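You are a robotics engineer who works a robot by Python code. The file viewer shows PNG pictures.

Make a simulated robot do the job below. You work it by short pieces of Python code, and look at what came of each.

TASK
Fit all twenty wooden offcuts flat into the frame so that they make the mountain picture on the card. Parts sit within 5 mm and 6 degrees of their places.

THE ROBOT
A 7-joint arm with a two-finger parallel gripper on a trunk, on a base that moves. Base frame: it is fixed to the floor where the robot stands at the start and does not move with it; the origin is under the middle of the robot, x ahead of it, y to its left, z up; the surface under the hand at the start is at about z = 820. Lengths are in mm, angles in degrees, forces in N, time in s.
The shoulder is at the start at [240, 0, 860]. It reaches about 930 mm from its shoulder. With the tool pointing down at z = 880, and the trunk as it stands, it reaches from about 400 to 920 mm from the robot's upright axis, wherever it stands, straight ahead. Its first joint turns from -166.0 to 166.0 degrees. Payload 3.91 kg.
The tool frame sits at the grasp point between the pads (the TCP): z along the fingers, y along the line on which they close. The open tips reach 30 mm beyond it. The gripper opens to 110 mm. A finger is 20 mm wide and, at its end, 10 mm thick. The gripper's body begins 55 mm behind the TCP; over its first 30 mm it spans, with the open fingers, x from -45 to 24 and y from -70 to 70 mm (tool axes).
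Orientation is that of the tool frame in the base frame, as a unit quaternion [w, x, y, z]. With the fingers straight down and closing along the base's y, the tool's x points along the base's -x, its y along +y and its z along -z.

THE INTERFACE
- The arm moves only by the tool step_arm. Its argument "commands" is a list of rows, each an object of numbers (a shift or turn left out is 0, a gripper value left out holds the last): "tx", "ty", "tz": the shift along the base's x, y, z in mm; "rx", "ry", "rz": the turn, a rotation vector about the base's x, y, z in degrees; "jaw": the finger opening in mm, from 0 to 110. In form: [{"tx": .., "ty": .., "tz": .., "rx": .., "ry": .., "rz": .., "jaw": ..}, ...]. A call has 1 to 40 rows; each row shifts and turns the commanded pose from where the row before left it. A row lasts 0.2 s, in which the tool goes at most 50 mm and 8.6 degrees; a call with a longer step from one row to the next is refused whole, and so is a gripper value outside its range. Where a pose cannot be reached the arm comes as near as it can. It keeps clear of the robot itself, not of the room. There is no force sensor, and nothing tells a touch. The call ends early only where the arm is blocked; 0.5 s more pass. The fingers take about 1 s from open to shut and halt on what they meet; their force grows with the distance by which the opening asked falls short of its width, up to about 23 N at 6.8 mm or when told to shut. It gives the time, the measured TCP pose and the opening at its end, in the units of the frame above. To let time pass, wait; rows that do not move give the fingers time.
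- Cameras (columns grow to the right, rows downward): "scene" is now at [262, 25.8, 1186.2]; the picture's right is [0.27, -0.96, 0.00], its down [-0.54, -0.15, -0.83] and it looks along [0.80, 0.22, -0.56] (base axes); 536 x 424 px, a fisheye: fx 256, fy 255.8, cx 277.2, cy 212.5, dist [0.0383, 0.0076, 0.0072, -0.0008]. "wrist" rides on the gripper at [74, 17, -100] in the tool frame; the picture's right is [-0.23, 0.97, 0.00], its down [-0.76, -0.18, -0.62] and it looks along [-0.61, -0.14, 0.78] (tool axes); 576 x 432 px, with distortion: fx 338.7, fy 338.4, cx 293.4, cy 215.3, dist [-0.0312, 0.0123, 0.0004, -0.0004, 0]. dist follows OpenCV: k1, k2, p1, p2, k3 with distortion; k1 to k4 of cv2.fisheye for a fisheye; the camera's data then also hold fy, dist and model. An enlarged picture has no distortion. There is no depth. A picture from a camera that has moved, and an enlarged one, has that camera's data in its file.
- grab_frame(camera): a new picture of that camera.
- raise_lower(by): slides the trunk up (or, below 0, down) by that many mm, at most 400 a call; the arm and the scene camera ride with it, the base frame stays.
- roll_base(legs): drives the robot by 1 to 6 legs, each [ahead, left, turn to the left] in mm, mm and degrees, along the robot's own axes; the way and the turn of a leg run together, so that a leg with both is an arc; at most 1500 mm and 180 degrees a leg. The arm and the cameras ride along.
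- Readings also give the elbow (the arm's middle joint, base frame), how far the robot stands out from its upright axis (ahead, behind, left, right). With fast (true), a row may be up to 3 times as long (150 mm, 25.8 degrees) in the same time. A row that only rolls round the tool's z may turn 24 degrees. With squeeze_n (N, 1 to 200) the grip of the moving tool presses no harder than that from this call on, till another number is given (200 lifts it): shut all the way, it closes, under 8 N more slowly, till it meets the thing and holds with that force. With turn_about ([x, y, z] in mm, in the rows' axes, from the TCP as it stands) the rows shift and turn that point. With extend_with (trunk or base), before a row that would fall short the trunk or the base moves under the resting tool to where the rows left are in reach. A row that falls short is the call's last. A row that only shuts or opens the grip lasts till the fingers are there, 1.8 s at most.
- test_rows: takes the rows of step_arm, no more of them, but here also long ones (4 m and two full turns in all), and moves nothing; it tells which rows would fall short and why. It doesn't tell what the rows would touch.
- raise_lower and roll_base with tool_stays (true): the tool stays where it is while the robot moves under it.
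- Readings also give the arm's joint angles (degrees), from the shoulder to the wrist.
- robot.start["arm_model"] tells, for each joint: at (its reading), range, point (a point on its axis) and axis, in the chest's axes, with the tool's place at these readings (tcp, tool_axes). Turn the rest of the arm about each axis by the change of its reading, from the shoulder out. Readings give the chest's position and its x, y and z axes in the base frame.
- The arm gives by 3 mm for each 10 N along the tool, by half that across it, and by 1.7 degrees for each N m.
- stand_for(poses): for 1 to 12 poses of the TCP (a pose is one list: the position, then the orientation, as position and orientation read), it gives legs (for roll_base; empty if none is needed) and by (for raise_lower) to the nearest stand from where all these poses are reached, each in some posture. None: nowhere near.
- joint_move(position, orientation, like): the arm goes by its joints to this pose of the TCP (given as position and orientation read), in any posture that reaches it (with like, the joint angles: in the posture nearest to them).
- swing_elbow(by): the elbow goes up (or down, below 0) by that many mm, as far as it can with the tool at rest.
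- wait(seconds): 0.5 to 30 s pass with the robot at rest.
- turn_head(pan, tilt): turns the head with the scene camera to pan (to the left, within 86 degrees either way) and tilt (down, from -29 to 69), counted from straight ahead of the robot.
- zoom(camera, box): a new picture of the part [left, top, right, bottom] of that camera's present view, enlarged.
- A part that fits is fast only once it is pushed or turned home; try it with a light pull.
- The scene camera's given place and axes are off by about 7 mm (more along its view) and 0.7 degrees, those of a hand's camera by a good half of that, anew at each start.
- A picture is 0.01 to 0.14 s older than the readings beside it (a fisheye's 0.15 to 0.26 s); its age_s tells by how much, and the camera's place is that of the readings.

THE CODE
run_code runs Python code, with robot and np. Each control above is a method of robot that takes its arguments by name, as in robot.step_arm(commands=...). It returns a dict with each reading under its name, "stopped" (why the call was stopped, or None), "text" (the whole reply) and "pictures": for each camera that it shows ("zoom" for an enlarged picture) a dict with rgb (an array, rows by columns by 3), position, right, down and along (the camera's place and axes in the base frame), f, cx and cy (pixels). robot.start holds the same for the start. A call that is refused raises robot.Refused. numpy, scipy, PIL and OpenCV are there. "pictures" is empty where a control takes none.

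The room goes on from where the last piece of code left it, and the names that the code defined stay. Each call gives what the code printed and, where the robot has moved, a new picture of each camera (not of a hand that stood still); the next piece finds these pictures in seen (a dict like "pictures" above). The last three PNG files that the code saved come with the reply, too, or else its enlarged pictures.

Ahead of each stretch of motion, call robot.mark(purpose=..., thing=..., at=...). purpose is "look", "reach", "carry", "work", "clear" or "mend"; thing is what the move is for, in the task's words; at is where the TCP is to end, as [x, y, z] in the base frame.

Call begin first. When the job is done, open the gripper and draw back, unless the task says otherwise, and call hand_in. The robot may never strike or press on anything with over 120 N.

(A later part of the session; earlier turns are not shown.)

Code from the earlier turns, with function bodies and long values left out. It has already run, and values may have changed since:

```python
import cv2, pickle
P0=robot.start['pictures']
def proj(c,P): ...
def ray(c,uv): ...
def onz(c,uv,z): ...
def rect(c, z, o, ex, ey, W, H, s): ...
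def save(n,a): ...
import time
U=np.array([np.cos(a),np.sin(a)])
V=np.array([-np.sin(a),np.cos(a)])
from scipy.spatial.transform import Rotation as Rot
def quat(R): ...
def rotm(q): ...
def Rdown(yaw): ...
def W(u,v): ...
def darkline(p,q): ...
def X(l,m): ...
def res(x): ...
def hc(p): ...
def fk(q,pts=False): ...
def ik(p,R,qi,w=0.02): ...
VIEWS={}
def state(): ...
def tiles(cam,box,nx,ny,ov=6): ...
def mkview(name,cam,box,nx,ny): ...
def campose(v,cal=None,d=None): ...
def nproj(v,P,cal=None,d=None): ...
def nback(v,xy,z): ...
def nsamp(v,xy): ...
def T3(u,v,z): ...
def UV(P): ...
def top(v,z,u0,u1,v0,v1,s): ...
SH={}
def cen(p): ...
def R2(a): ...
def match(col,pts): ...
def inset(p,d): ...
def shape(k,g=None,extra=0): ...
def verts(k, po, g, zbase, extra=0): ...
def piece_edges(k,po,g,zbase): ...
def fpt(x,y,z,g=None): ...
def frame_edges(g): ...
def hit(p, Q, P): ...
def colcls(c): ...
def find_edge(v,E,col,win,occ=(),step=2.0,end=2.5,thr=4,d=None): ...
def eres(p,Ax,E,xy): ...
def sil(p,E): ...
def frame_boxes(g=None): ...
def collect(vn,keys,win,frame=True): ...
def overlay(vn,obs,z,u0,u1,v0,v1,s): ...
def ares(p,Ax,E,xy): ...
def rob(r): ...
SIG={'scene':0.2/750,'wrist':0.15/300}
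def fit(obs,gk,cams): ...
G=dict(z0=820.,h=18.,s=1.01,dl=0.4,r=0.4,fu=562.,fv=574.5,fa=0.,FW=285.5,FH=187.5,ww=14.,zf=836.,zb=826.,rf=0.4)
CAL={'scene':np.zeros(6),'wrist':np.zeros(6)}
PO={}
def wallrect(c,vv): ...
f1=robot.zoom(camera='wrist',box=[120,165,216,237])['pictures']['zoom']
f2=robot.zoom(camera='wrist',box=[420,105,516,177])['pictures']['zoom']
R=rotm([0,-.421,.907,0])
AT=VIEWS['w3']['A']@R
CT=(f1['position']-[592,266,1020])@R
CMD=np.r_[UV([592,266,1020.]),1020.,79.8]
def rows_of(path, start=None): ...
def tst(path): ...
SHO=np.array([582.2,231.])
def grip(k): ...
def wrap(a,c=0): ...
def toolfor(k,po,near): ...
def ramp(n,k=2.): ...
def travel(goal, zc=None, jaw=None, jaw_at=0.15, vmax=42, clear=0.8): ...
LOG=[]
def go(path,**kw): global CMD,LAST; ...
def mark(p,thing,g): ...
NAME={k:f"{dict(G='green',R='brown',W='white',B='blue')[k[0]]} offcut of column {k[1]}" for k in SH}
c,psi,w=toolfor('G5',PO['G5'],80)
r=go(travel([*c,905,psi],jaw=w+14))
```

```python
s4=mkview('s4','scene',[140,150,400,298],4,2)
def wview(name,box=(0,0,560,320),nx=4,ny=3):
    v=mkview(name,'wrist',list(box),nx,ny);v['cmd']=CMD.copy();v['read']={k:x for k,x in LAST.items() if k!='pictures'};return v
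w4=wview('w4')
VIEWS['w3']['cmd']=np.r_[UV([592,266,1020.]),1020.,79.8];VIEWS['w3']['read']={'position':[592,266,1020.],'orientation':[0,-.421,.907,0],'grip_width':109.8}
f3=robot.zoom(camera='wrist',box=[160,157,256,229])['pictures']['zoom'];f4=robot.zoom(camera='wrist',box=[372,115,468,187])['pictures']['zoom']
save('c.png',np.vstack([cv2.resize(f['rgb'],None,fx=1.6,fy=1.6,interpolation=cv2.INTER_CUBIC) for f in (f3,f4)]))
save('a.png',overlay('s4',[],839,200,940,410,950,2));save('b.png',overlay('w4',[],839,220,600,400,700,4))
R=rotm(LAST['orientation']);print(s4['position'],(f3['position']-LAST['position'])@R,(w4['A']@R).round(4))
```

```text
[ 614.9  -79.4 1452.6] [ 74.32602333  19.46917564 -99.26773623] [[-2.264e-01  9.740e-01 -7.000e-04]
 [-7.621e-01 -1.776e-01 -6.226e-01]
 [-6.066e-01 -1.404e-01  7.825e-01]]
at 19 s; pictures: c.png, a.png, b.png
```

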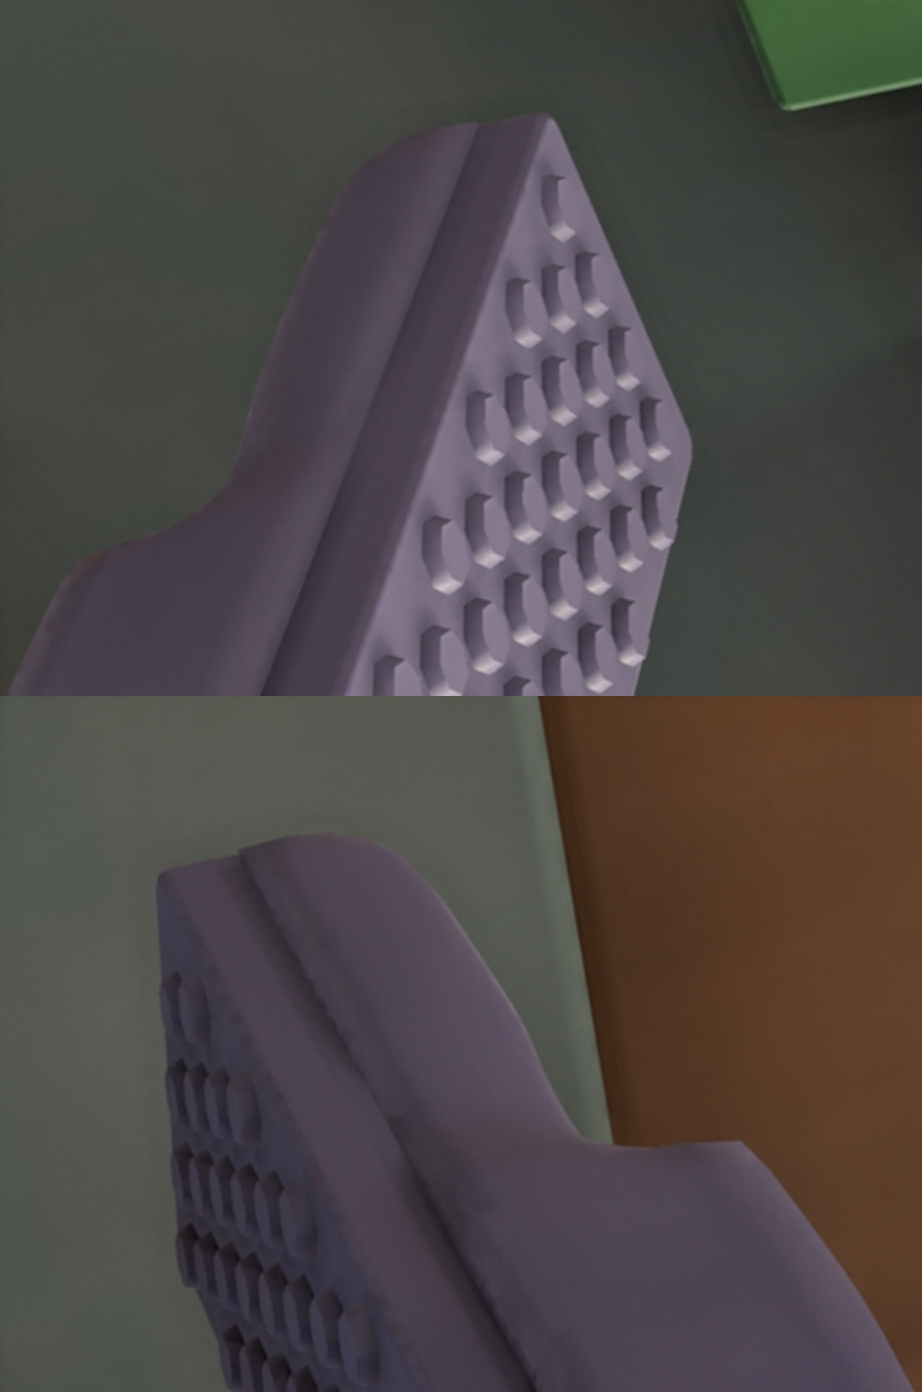

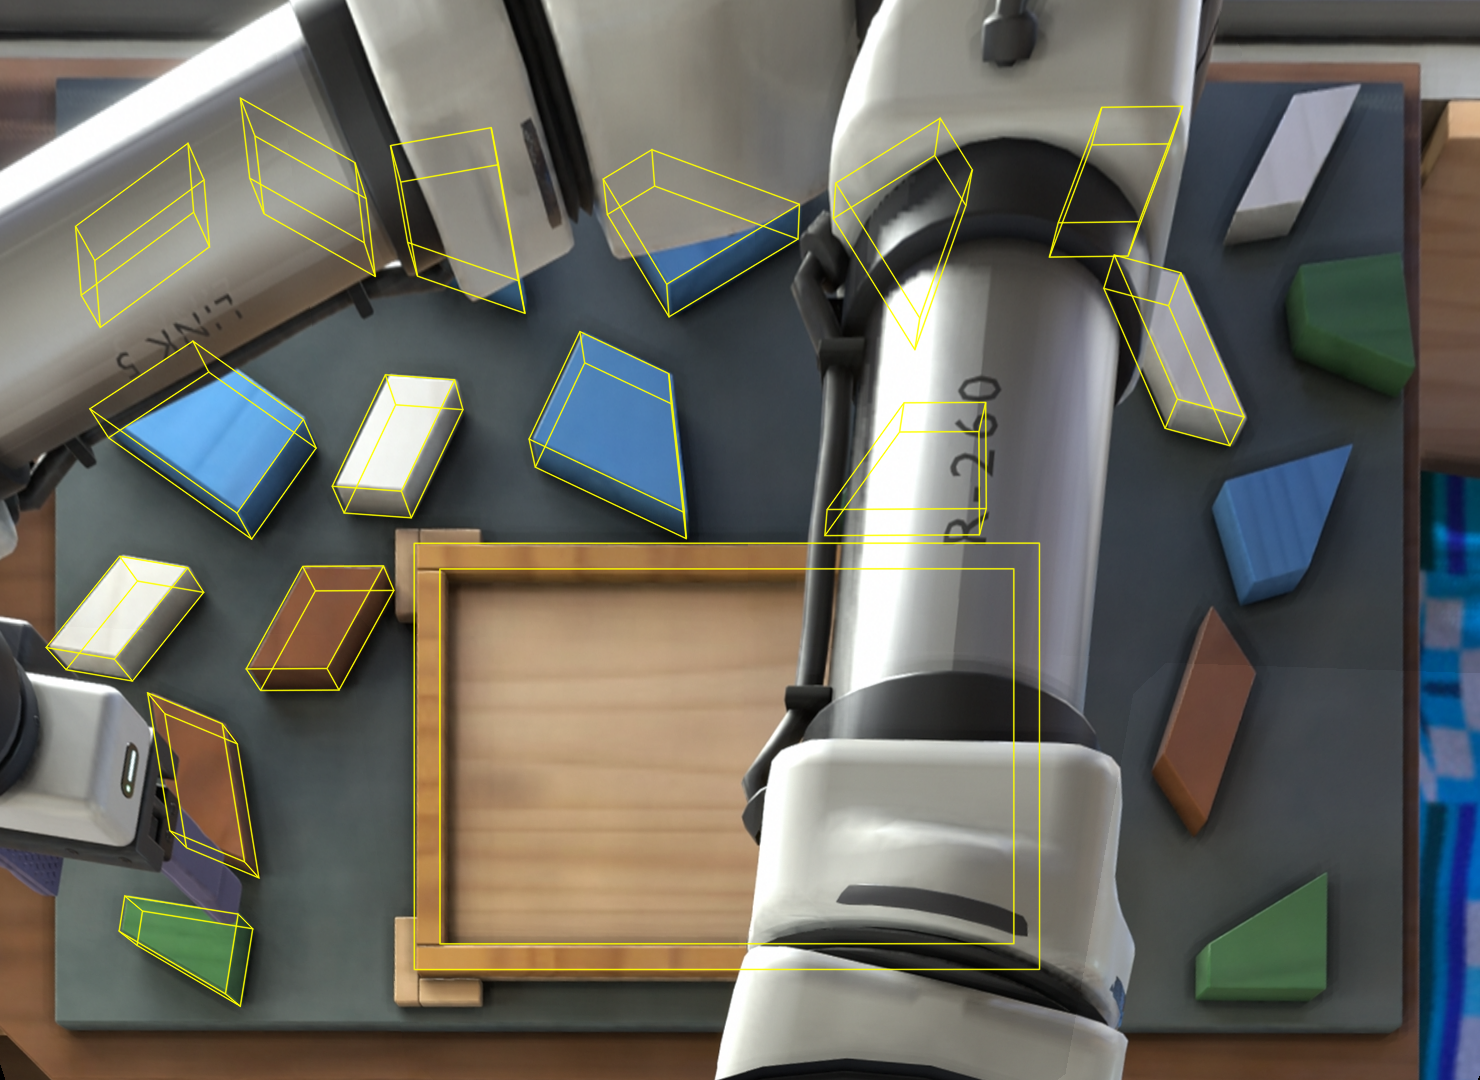

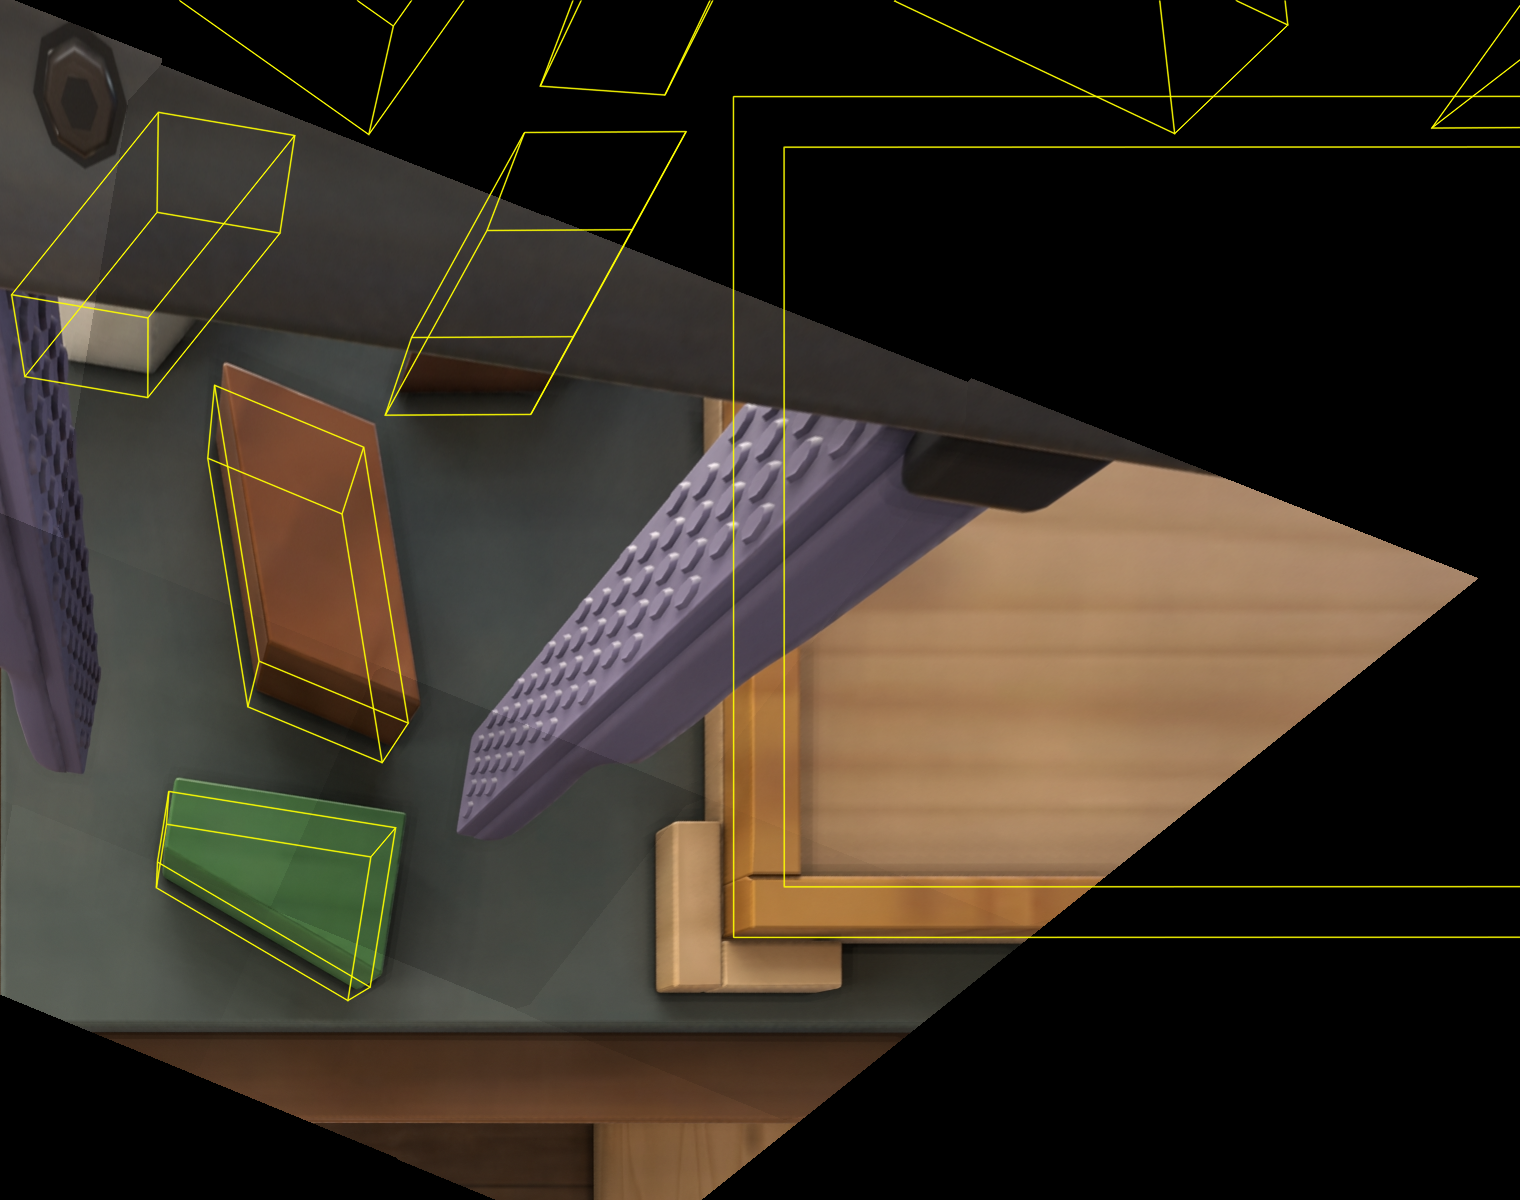

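```python
for c_,p in [('W',[(1293,95),(1360,85),(1302,200),(1238,211)]),('G',[(1299,265),(1400,253),(1413,366),(1305,327)]),('B',[(1224,483),(1352,444),(1308,561),(1252,577)]),('R',[(1212,606),(1255,673),(1207,820),(1164,751)]),('G',[(1209,947),(1326,872),(1326,990),(1208,991)])]:
    m=match(c_,[(200+i/2,950-j/2) for i,j in p]);print(m);PO[m[0][1]]=m[0][3]
print(len(PO))
AT0=np.array([[-.2272,.9738,0],[-.7615,-.1777,-.6234],[-.6071,-.1416,.7819]]);u_,_,vt=np.linalg.svd(AT0);AT0=u_@vt;CT0=np.array([74.3,17.4,-99.6])
def setwrist(v):
    t=v['tiles'][0];Rb=np.array([t['right'],t['down'],t['along']]).T@AT0;Ra=rotm(v['read']['orientation'])
    R=Rot.from_matrix(np.array([Ra,Rb])).mean().as_matrix();pa=np.array(v['read']['position'],float);pb=t['position']-R@CT0
    v['pa'],v['pb']=pa,pb;p=pa;v['position']=p+R@CT0;v['A']=AT0@R.T;v.setdefault('d',np.zeros(6))
def camtool(cal=None):
    c=(cal or CAL)['wrist'];return CT0+c[:3]@AT0,Rot.from_rotvec(np.radians(c[3:])).as_matrix().T@AT0
def campose(v,cal=None,d=None):
    c=(cal or CAL)[v['cam']];d=v.get('d',np.zeros(6)) if d is None else d
    p=v['position']+c[:3]@v['A'];A=Rot.from_rotvec(np.radians(c[3:])).as_matrix().T@v['A']
    piv=v['pa'] if v['cam']=='wrist' else v['position'];Rd=Rot.from_rotvec(np.radians(d[3:])).as_matrix()
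    return piv+d[:3]+Rd@(p-piv),A@Rd.T
def toolpose(v):
    p,A=campose(v);ct,at=camtool();R=A.T@at;return p-R@ct,R
for n in ('w3','w4'): setwrist(VIEWS[n])
for n in ('s3','s4'): VIEWS[n]['d']=np.zeros(6)
G.update(e=0.7,tz=30.,hw=9.6)
FO=[]
for f,jw,sy,pts in ((f1,110,-1,[(545,117),(716,441)]),(f2,110,1,[(160,178),(146,566)]),(f3,71.6,-1,[(550,113),(693,452)]),(f4,71.6,1,[(159,177)])):
    for p,sx in zip(pts,(1,-1)): FO.append((jw,sx,sy,np.array([((p[0]+.5)/1.6-.5-f['cx'])/f['f'],((p[1]+.5)/1.6-.5-f['cy'])/f['f']])))
def fres(g,cal):
    ct,at=camtool(cal);r=[]
    for jw,sx,sy,xy in FO:
        q=(np.array([sx*g['hw'],sy*(jw/2+g['e']),g['tz']])-ct)@at.T;r+=list((q[:2]/q[2]-xy)*q[2]/0.15)
    return np.array(r)
def zof(key,g): return g['z0'] if len(key)==2 else g['zb']
def edges_of(key,po,g): return frame_edges(g) if key=='F' else piece_edges(key[:2],po,g,zof(key,g))
CUR={k:k for k in SH}   # present instance of each piece
OBS={}
def collect(vn,win,keys=None,frame=True,extra=()):
    v=VIEWS[vn];v.setdefault('keys',list(CUR.values()));p,A=campose(v);PV={k:verts(k[:2],PO[k],G,zof(k,G)) for k in v['keys']};FB=frame_boxes()
    for k in (v['keys'] if keys is None else keys)+(['F'] if frame else []):
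        OBS.pop((vn,k),None);ob=[]
        if k!='F':
            xy=nproj(v,PV[k])
            if not np.isfinite(nsamp(v,xy)).any(): continue
            occ=[PV[j] for j in PV if j!=k and np.linalg.norm(PO[j][:2]-PO[k][:2])<130]+FB
        else: occ=list(PV.values())
        for i,E in enumerate(edges_of(k,PO.get(k),G)):
            if sil(p,E):
                xy=find_edge(v,E,k[0],win,occ) if k!='F' else find_edge(v,E,'F',win,occ,step=4,end=35 if i>3 else 5)
                if xy is not None: ob.append((i,xy[[0,len(xy)//2,-1]],min(1,len(xy)/8),xy))
        if ob: OBS[(vn,k)]=ob
GPRI=dict(r=(.45,.15),rf=(.45,.15),ww=(13.5,1),z0=(820,3),e=(.7,.3),tz=(30,.5),hw=(9.6,.4),h=(18,1),zf=(836,3),zb=(826,3),FW=(288,3),FH=(188,3),s=(1.025,.02),dl=(.5,.5),fu=(563,20),fv=(574,20),fa=(0,2))
DS={'wrist':np.array([.6,.6,.5,.15,.15,.15]),'scene':np.array([.5,.5,.5,.05,.05,.05])}
def gres(vn,k,g,cal,d,po):
    v=VIEWS[vn];p,A=campose(v,cal,d);ED=edges_of(k,po,g)
    r=[]
    for i,xy,w,_ in OBS[(vn,k)]:
        dist=np.linalg.norm((ED[i][0]+ED[i][1])/2-p);sg=SIG['scene'] if v['cam']=='scene' else 0.15/max(150,v.get('dist',200))
        r.append(eres(p,A,ED[i],xy)/dist/sg*np.sqrt(w))
    return np.concatenate(r)
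def ba(gk=(),cams=(),views=None,keys=None,its=5,groups=None,verbose=True,c=1.0):
    groups=list(OBS) if groups is None else groups
    views=sorted({a for a,b in groups}) if views is None else views;keys=sorted({b for a,b in groups}-{'F'}) if keys is None else keys
    idx={};n=0
    for nm,sz in [(('g',k),1) for k in gk]+[(('c',k),6) for k in cams]+[(('v',k),6) for k in views]+[(('p',k),len(PO[k])) for k in keys]: idx[nm]=np.arange(n,n+sz);n+=sz
    for it in range(its):
        H=np.zeros((n,n));b=np.zeros(n);allr=[];eps=1e-4
        for vn,k in groups:
            d=VIEWS[vn]['d'];po=PO.get(k);cm=VIEWS[vn]['cam'];r=gres(vn,k,G,CAL,d,po);J=[];I=[]
            for q in gk:
                if q in (('fu','fv','fa','FW','FH','ww','zf','rf') if k=='F' else ('h','s','dl','r','z0' if len(k)==2 else 'zb')): J.append(gres(vn,k,{**G,q:G[q]+eps},CAL,d,po));I.append(idx['g',q][0])
            for j in range(6):
                e=np.eye(6)[j]*eps
                if cm in cams: J.append(gres(vn,k,G,{**CAL,cm:CAL[cm]+e},d,po));I.append(idx['c',cm][j])
                if ('v',vn) in idx: J.append(gres(vn,k,G,CAL,d+e,po));I.append(idx['v',vn][j])
                if ('p',k) in idx and j<len(po): J.append(gres(vn,k,G,CAL,d,po+e[:len(po)]));I.append(idx['p',k][j])
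            allr.append(r)
            if not J: continue
            J=(np.array(J)-r).T/eps;cc=c*max(1,4/(1+it)**1.5);w=1/(1+(r/cc)**2)
            H[np.ix_(I,I)]+=J.T@(J*w[:,None]);b[I]+=J.T@(w*r)
        def pri(I,r,sg): H[I,I]+=1/np.square(sg);b[I]+=r/np.square(sg)
        for q in gk: pri(idx['g',q],G[q]-GPRI[q][0],GPRI[q][1])
        for cm in cams: pri(idx['c',cm],CAL[cm],np.array([4,4,6,.5,.5,.5]) if cm=='scene' else np.array([3,3,4,.4,.4,.4]))
        for vn in views: pri(idx['v',vn],VIEWS[vn]['d'],DS[VIEWS[vn]['cam']])
        for k in keys:
            p0,sg=PPRI.get(k,(PO[k],np.full(len(PO[k]),5.)));pri(idx['p',k],PO[k]-p0,sg)
        if 'wrist' in cams:
            r=fres(G,CAL);J=[];I=[]
            for q in ('e','tz','hw'):
                if q in gk: J.append(fres({**G,q:G[q]+eps},CAL));I.append(idx['g',q][0])
            for j in range(6): J.append(fres(G,{**CAL,'wrist':CAL['wrist']+np.eye(6)[j]*eps}));I.append(idx['c','wrist'][j])
            J=(np.array(J)-r).T/eps;H[np.ix_(I,I)]+=J.T@J;b[I]+=J.T@r
        dx=-np.linalg.solve(H,b)
        for (t,k),I in idx.items():
            if t=='g': G[k]=G[k]+dx[I][0]
            elif t=='c': CAL[k]=CAL[k]+dx[I]
            elif t=='v': VIEWS[k]['d']=VIEWS[k]['d']+dx[I]
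            else: PO[k]=PO[k]+dx[I]
    r=np.concatenate(allr);sd=np.sqrt(np.diag(np.linalg.inv(H)));SD={k:sd[I] for k,I in idx.items()}
    if verbose: print('ba n',len(r)//3,'med',np.median(abs(r)).round(2),'p90',np.percentile(abs(r),90).round(2),'step',abs(dx).max().round(3))
    return SD
PPRI={}
def overlay(vn,z,u0,u1,v0,v1,s,more=()):
    v=VIEWS[vn];a=top(v,z,u0,u1,v0,v1,s).copy();p,_=campose(v)
    def px(xy): q=UV(nback(v,xy,z));return np.c_[(q[:,0]-u0)*s,(v1-q[:,1])*s]
    g0={**G,'r':0,'rf':0}
    for col,EE in (((255,255,0),[e for k in v.get('keys',CUR.values()) for e in edges_of(k,PO[k],g0)]+frame_edges(g0)),((0,255,255),more)):
      for E in EE:
        w=p-(E[0]+E[1])/2
        if col[0] and w@E[2]<0 and w@E[3]<0: continue
        q=np.clip(px(nproj(v,np.array(E[:2])))*16,-1e6,1e6).round().astype(int);cv2.line(a,tuple(map(int,q[0])),tuple(map(int,q[1])),col,1,cv2.LINE_AA,4)
    for (n,k),ob in OBS.items():
        if n==vn:
            for o_ in ob:
                for q in px(o_[3]): cv2.circle(a,(int(q[0]+.5),int(q[1]+.5)),1,(255,0,255),-1)
    return a
ALL=['h','fu','fv','fa','FW','FH','s','dl','ww','z0','zf','r','rf','e','tz','hw']
def show(SD=None):
    print({k:round(float(x),3) for k,x in G.items()});print('cal',{k:x.round(2) for k,x in CAL.items()},camtool()[0].round(2))
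    if SD: print({k[1]:x.round(2) for k,x in SD.items() if k[0] in 'gc'})
VIEWS['w3']['dist']=300
t=time.time()
for n in ('s3','w3'): collect(n,1.5)
collect('s4',2.5);collect('w4',5.5)
SD=ba(ALL,['scene','wrist']);show()
for win in (2,1):
    for n in ('s3','w3','s4','w4'): collect(n,win)
    SD=ba(ALL,['scene','wrist'])
show(SD);print({n:v['d'].round(2) for n,v in VIEWS.items()},fres(G,CAL).round(1),time.time()-t)
save('a.png',overlay('s4',839,200,940,410,950,2));save('b.png',overlay('w4',839,220,600,400,700,4))
```

```text
[(np.float64(1.0), 'W4', 0, array([849.1, 876.1, -80.2])), (np.float64(2.8), 'W1', 1, array([849.1, 876.1,  96.4])), (np.float64(3.6), 'W2', 0, array([849.1, 876.1, -85.5]))]
[(np.float64(0.9), 'G2', 0, array([ 879.9,  798.2, -172.6])), (np.float64(5.6), 'G1', 1, array([ 881.7,  797.9, -171.5])), (np.float64(7.9), 'G5', 0, array([ 880.8,  798.2, -175.4]))]
[(np.float64(1.7), 'B4', 0, array([842.3, 695.6, 106.2])), (np.float64(7.2), 'B3', 1, array([842.4, 696.9, 107.2])), (np.float64(8.0), 'B2', 0, array([842. , 693.9, 104.2]))]
[(np.float64(0.6), 'R3', 0, array([ 804.8,  593.8, -147. ])), (np.float64(4.5), 'R1', 0, array([ 804.8,  593.8, -141.8])), (np.float64(5.9), 'R4', 1, array([804.8, 593.8,  34.9]))]
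[(np.float64(0.4), 'G1', 0, array([8.380e+02, 4.764e+02, 4.000e-01])), (np.float64(5.5), 'G2', 1, array([836.3, 475.8,   1.4])), (np.float64(7.2), 'G5', 1, array([837.2, 476. ,   4.9]))]
20
ba n 227 med 0.42 p90 1.96 step 0.797
{'z0': 826.068, 'h': 17.777, 's': 1.011, 'dl': 0.488, 'r': 0.474, 'fu': 565.446, 'fv': 570.097, 'fa': -0.045, 'FW': 283.876, 'FH': 185.767, 'ww': 12.997, 'zf': 839.863, 'zb': 826.0, 'rf': 0.462, 'e': 0.887, 'tz': 30.21, 'hw': 9.697}
cal {'scene': array([ 2.82,  0.74,  3.54, -0.03,  0.44, -0.2 ]), 'wrist': array([-4.54, -1.06,  1.63,  0.24, -0.13, -0.  ])} [ 75.15  12.93 -97.66]
ba n 227 med 0.41 p90 1.9 step 0.135
ba n 228 med 0.38 p90 1.57 step 0.044
{'z0': 827.106, 'h': 17.728, 's': 1.007, 'dl': 0.465, 'r': 0.495, 'fu': 564.698, 'fv': 569.675, 'fa': -0.094, 'FW': 282.929, 'FH': 185.007, 'ww': 13.368, 'zf': 840.115, 'zb': 826.0, 'rf': 0.458, 'e': 0.907, 'tz': 30.231, 'hw': 9.705}
cal {'scene': array([ 1.5 ,  1.19,  4.85, -0.02,  0.47, -0.19]), 'wrist': array([-4.46, -1.22,  1.57,  0.18, -0.16, -0.  ])} [ 75.28  13.05 -97.61]
{'h': array([0.08]), 'fu': array([0.63]), 'fv': array([0.62]), 'fa': array([0.11]), 'FW': array([0.7]), 'FH': array([0.45]), 's': array([0.]), 'dl': array([0.06]), 'ww': array([0.21]), 'z0': array([0.85]), 'zf': array([0.87]), 'r': array([0.07]), 'rf': array([0.15]), 'e': array([0.2]), 'tz': array([0.48]), 'hw': array([0.07]), 'scene': array([1.11, 0.97, 1.39, 0.07, 0.08, 0.09]), 'wrist': array([0.35, 0.43, 0.7 , 0.11, 0.12, 0.06])}
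{'s3': array([ 0.3 , -0.13,  0.17, -0.01,  0.01, -0.06]), 'w3': array([ 0.89, -0.26,  0.58,  0.03, -0.07, -0.01]), 's4': array([-0.28,  0.12, -0.21,  0.01, -0.01,  0.06]), 'w4': array([-0.92,  0.27, -0.85, -0.08,  0.04,  0.02])} [ 0.   0.9 -0.6  0.1  0.3 -0.3  0.9  1.2  0.1 -0.   0.5 -1.4 -1.3 -0.4] 15.236099481582642
at 19 s; pictures: a.png, b.png
```

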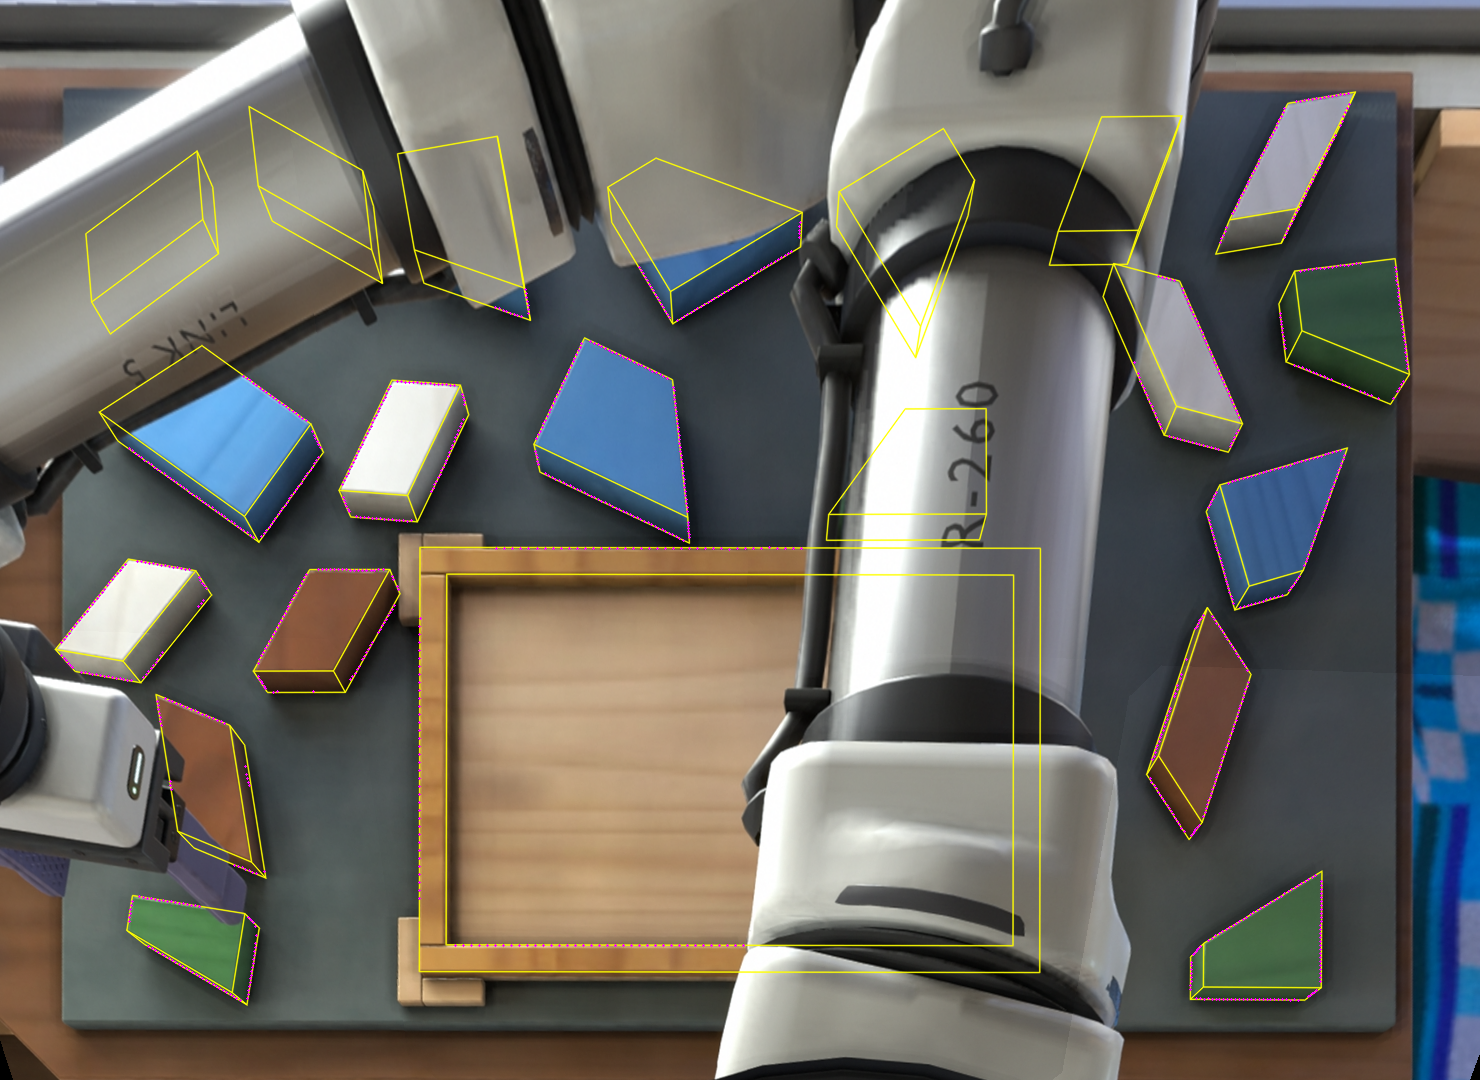

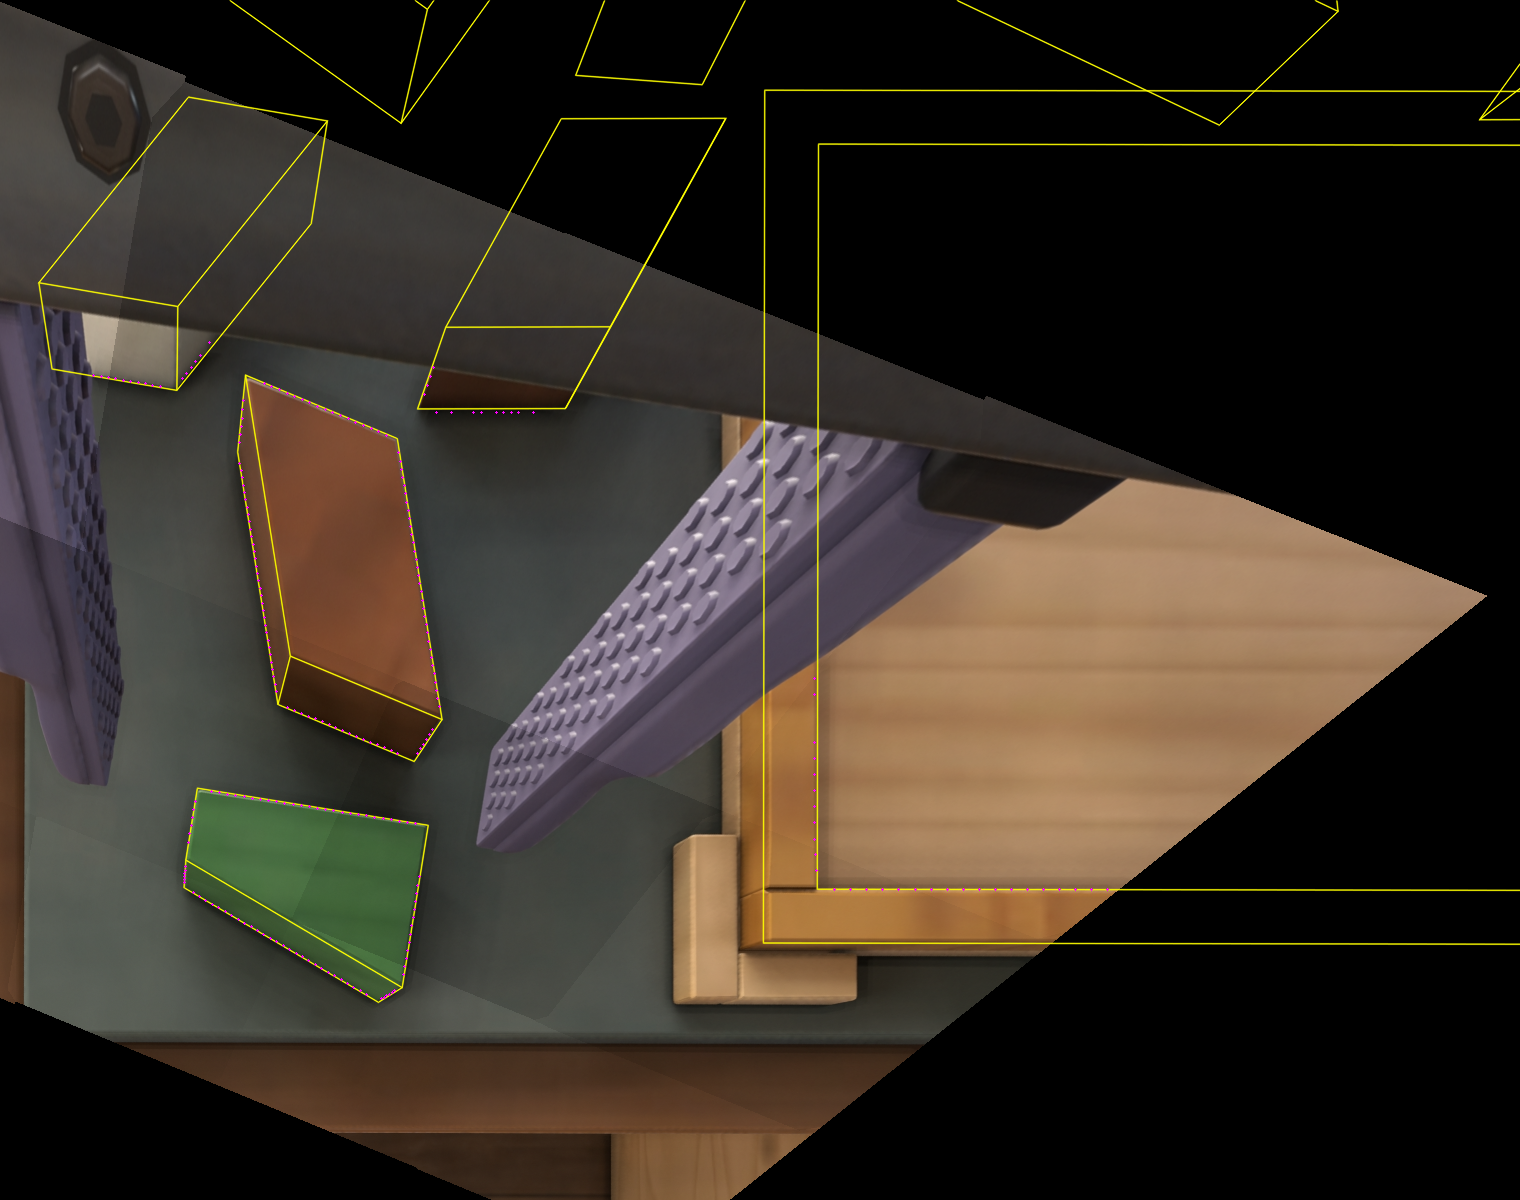

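```python
GPRI.update(z0=(825,15),zf=(840,15),zb=(830,15),FW=(283,10),FH=(185,10),s=(1.0,.1))
SD=ba(ALL,['scene','wrist'],its=8)
for n in ('s3','w3','s4','w4'): collect(n,1.2)
SD=ba(ALL,['scene','wrist'],its=8);show(SD);print({n:v['d'].round(2) for n,v in VIEWS.items()})
for n in ('w3','w4'): print(n,(VIEWS[n]['pb']-VIEWS[n]['pa']).round(2))
for n in ('s3','w3','s4','w4'): print(n,[o[0] for o in OBS[n,'F']],gres(n,'F',G,CAL,VIEWS[n]['d'],None).round(1))
# elevation of the far wall's inner face
def elev(vn,A,B,z0,z1,s=12):
    L=np.linalg.norm(B-A);I,J=np.meshgrid(np.arange(int(L*s)),np.arange(int((z1-z0)*s)));P=A+(B-A)*(I/s/L)[...,None];P[...,2]=z1-J/s
    a=np.nan_to_num(nsamp(VIEWS[vn],nproj(VIEWS[vn],P)));a=np.clip(a*255/np.percentile(a,99),0,255).astype(np.uint8)
    for z in range(int(z0)+1,int(z1)+1): cv2.line(a,(0,int((z1-z)*s)),(30 if z%5==0 else 12,int((z1-z)*s)),(0,255,255),1)
    return a
save('a.png',np.vstack([elev(n,fpt(-G['FW']/2-10,G['FH']/2,0),fpt(-G['FW']/2+80,G['FH']/2,0),820,850) for n in ('w3','s3')]))
```

```text
ba n 228 med 0.37 p90 1.59 step 0.288
ba n 225 med 0.37 p90 1.58 step 0.122
{'z0': 830.639, 'h': 17.52, 's': 0.995, 'dl': 0.451, 'r': 0.479, 'fu': 561.289, 'fv': 567.95, 'fa': -0.078, 'FW': 278.534, 'FH': 182.718, 'ww': 13.513, 'zf': 843.134, 'zb': 826.0, 'rf': 0.454, 'e': 1.048, 'tz': 29.916, 'hw': 9.732}
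cal {'scene': array([-1.92,  1.57,  8.95, -0.03,  0.48, -0.21]), 'wrist': array([-4.45, -0.92,  0.88,  0.19, -0.17, -0.01])} [ 75.48  13.1  -98.34]
{'h': array([0.08]), 'fu': array([0.65]), 'fv': array([0.62]), 'fa': array([0.11]), 'FW': array([0.75]), 'FH': array([0.48]), 's': array([0.]), 'dl': array([0.06]), 'ww': array([0.24]), 'z0': array([0.93]), 'zf': array([0.97]), 'r': array([0.07]), 'rf': array([0.15]), 'e': array([0.2]), 'tz': array([0.49]), 'hw': array([0.08]), 'scene': array([1.12, 0.99, 1.43, 0.07, 0.08, 0.09]), 'wrist': array([0.35, 0.44, 0.72, 0.12, 0.12, 0.06])}
{'s3': array([ 0.19, -0.09,  0.14, -0.01,  0.01, -0.07]), 'w3': array([ 0.43, -0.21,  0.2 ,  0.01, -0.05,  0.03]), 's4': array([-0.21,  0.12, -0.2 ,  0.01, -0.01,  0.07]), 'w4': array([-0.39,  0.18, -0.14, -0.08, -0.  ,  0.  ])}
w3 [ 0.02  0.43 -0.21]
w4 [-1.7   1.31 -0.38]
s3 [0, 5, 6, 7] [-0.7 -0.5  0.6 -1.6  0.1 -0.1  0.5 -1.  -1.  -0.   0.1 -0. ]
w3 [0, 3, 5, 6] [ 0.7 -0.1 -0.3  0.6  0.1  0.1  3.8  4.   4.1  0.5  1.   0.7]
s4 [0, 6, 7] [-0.3 -0.   0.   0.3 -0.8 -0.6 -0.3  0.3  0. ]
w4 [0, 3] [ 0.6  0.4  0.3 -0.9 -1.2 -0.2]
at 19 s; pictures: a.png
```

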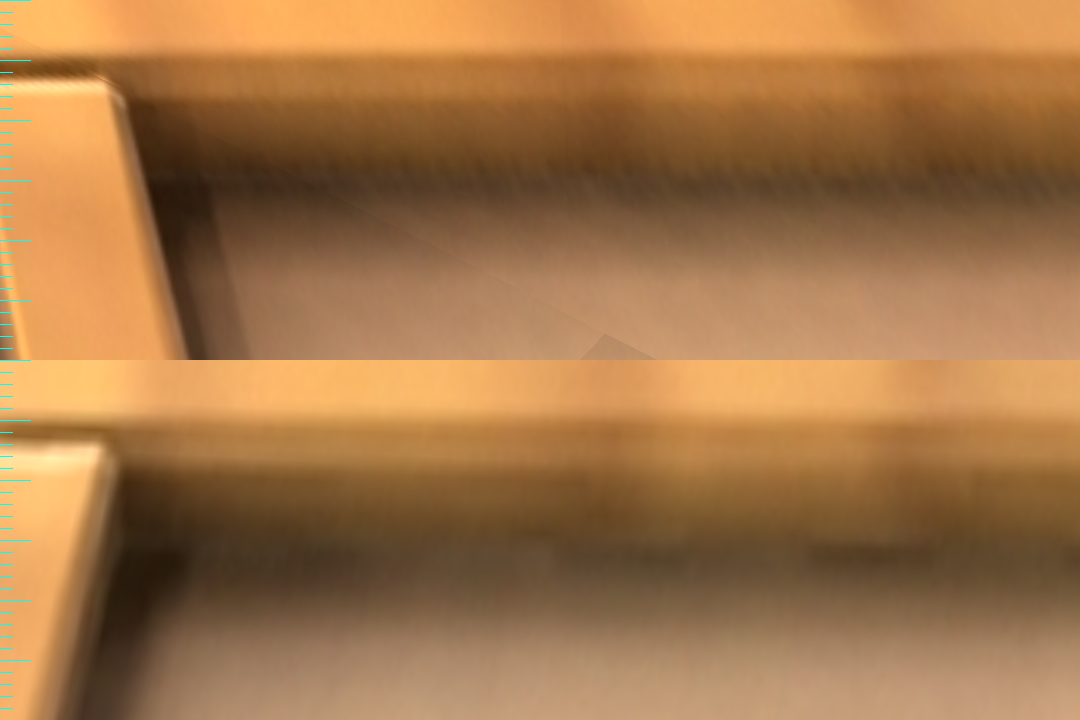

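```python
G['zb']=G['z0']+4.2
def toolstate(v):
    p,R=toolpose(v);y=UV(R[:,1]);return np.r_[UV(p),p[2],wrap(np.degrees(np.arctan2(y[1],y[0]))-90,v['cmd'][3])],p+R[:,2]*G['tz']
def tipstate(v):
    t,tip=toolstate(v);return np.r_[UV(tip),tip[2]+G['tz'],t[3]]
def descend(goal,n=None,jaw=None):
    s=CMD.copy();g=np.array(goal,float);fr=[.2,.55,.82,.96,1.] if n is None else ramp(n)
    return [list(np.r_[s[:2]+(g[:2]-s[:2])*min(1,f*1.6),s[2]+(g[2]-s[2])*f,s[3]+(g[3]-s[3])*min(1,f*1.6)])+[jaw] for f in fr]
ts=tipstate(w4);print(ts,ts-CMD)
c,psi,w=toolfor('G5',PO['G5'],CMD[3]);want=np.r_[c,G['z0']+G['h']-6.5+30,psi];goal=CMD+want-ts;print(want,goal,w)
mark('reach',NAME['G5'],goal)
r=go(descend(goal,jaw=w+8))
w5=wview('w5',(100,0,500,320),3,3);setwrist(w5);print((w5['pb']-w5['pa']).round(2))
collect('w5',3);SD=ba(ALL,['scene','wrist'],its=4);collect('w5',1.2);SD=ba(ALL,['scene','wrist'],its=8);show(SD);print({n:v['d'].round(2) for n,v in VIEWS.items()})
c,psi,w=toolfor('G5',PO['G5'],CMD[3]);print(tipstate(w5),c,psi,G['z0']+G['h']+30-tipstate(w5)[2])
save('b.png',overlay('w5',848,230,400,430,630,7))
```

```text
[288.22532694 489.02940955 904.65812837  80.6989025 ] [-0.80889296  0.09107438 -0.34187163 -0.20680734]
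[295.46163598 486.00228164 871.65921906  80.86067476] [296.27052894 485.91120725 872.00109069  81.0674821 ] 55.6926387257742
t 19.8 cmd [296.27 485.91 872.    81.07] err [-1.11  0.66 -0.1 ] rot [-0.13 -0.19  0.12] jaw 64.2 q [   4   89 -103  125  -98   80  -59] trunk 7.0 
[-1.03  0.18  0.85]
ba n 236 med 0.38 p90 1.61 step 0.206
ba n 236 med 0.37 p90 1.61 step 0.056
{'z0': 830.513, 'h': 17.529, 's': 0.994, 'dl': 0.44, 'r': 0.465, 'fu': 561.116, 'fv': 568.312, 'fa': -0.084, 'FW': 278.542, 'FH': 182.799, 'ww': 13.613, 'zf': 842.836, 'zb': 834.839, 'rf': 0.451, 'e': 1.052, 'tz': 29.918, 'hw': 9.73}
cal {'scene': array([-2.01,  1.48,  8.91, -0.02,  0.48, -0.2 ]), 'wrist': array([-4.45, -0.87,  0.88,  0.21, -0.17, -0.  ])} [ 75.44  13.1  -98.37]
{'h': array([0.08]), 'fu': array([0.62]), 'fv': array([0.6]), 'fa': array([0.1]), 'FW': array([0.72]), 'FH': array([0.45]), 's': array([0.]), 'dl': array([0.05]), 'ww': array([0.24]), 'z0': array([0.85]), 'zf': array([0.89]), 'r': array([0.07]), 'rf': array([0.15]), 'e': array([0.2]), 'tz': array([0.49]), 'hw': array([0.08]), 'scene': array([1.06, 0.97, 1.37, 0.07, 0.08, 0.09]), 'wrist': array([0.33, 0.42, 0.72, 0.1 , 0.11, 0.06])}
{'s3': array([ 0.19, -0.08,  0.13, -0.01,  0.01, -0.07]), 'w3': array([ 0.35,  0.16,  0.23,  0.01, -0.06,  0.03]), 's4': array([-0.21,  0.11, -0.2 ,  0.01, -0.01,  0.07]), 'w4': array([-0.5 ,  0.52, -0.19, -0.04,  0.01,  0.02]), 'w5': array([ 0.18, -0.73,  0.02, -0.03,  0.02, -0.05])}
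[295.79658277 485.98652802 871.91535923  81.1884393 ] [295.17257079 486.2873055 ] 80.86623448180373 6.125900321678728
at 20 s; pictures: scene, wrist, b.png
```

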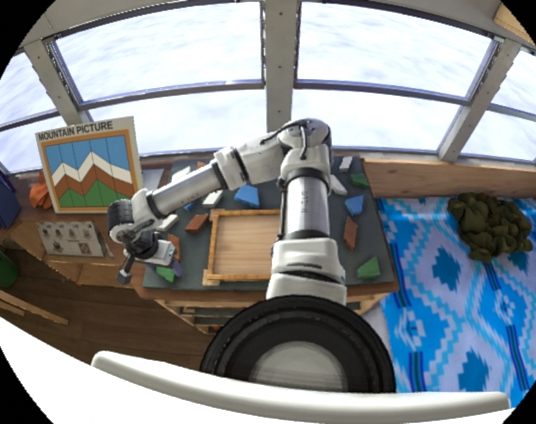

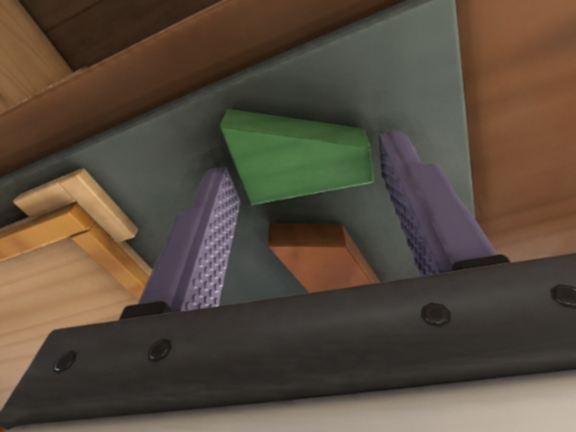

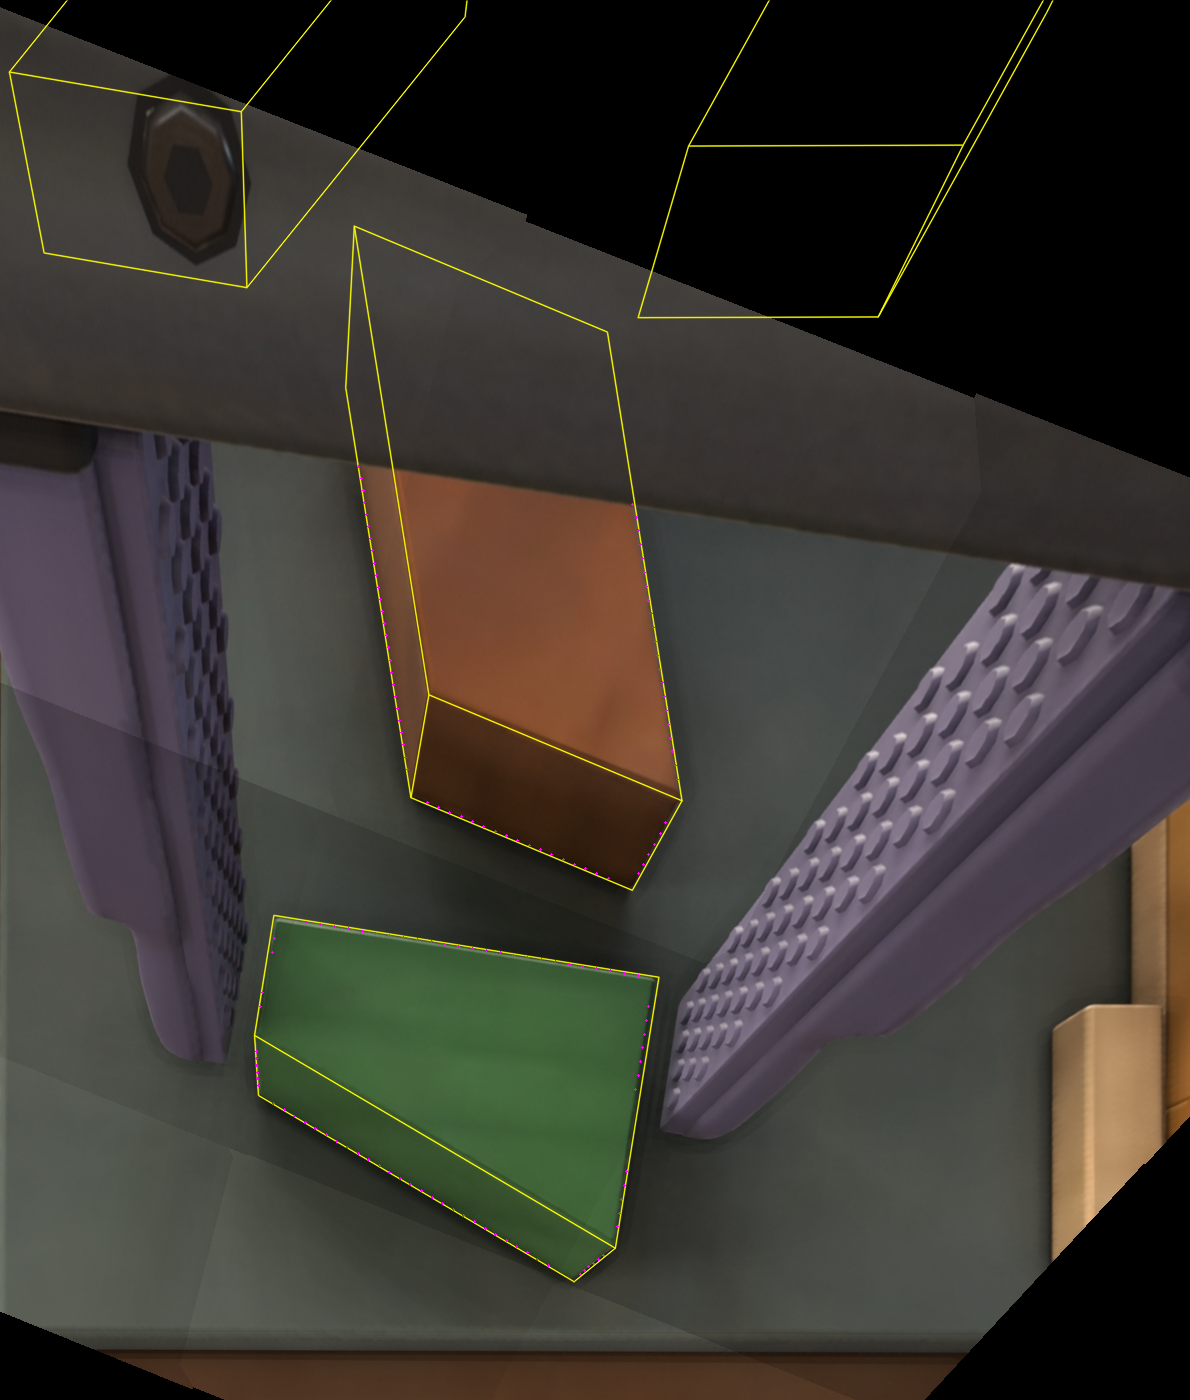

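```python
r=go([list(CMD)+[w-5.5]])
w6=wview('w6',(180,60,420,240),2,2);setwrist(w6);print((w6['pb']-w6['pa']).round(2))
def rawview(v,x0,x1,y0,y1,s=1400):
    I,J=np.meshgrid(np.arange(int((x1-x0)*s)),np.arange(int((y1-y0)*s)));return np.nan_to_num(nsamp(v,np.stack([x0+I/s,y0+J/s],-1))).astype(np.uint8)
save('b.png',np.vstack([rawview(v,-.34,.38,-.38,.05) for v in (w5,w6)]))
```

```text
t 20.7 cmd [296.27 485.91 872.    81.07] err [-1.25  0.69 -0.1 ] rot [-0.13 -0.19  0.12] jaw 54.5 q [   4   89 -103  125  -98   80  -59] trunk 7.0 
[-0.94  0.09  0.85]
at 21 s; pictures: scene, wrist, b.png
```

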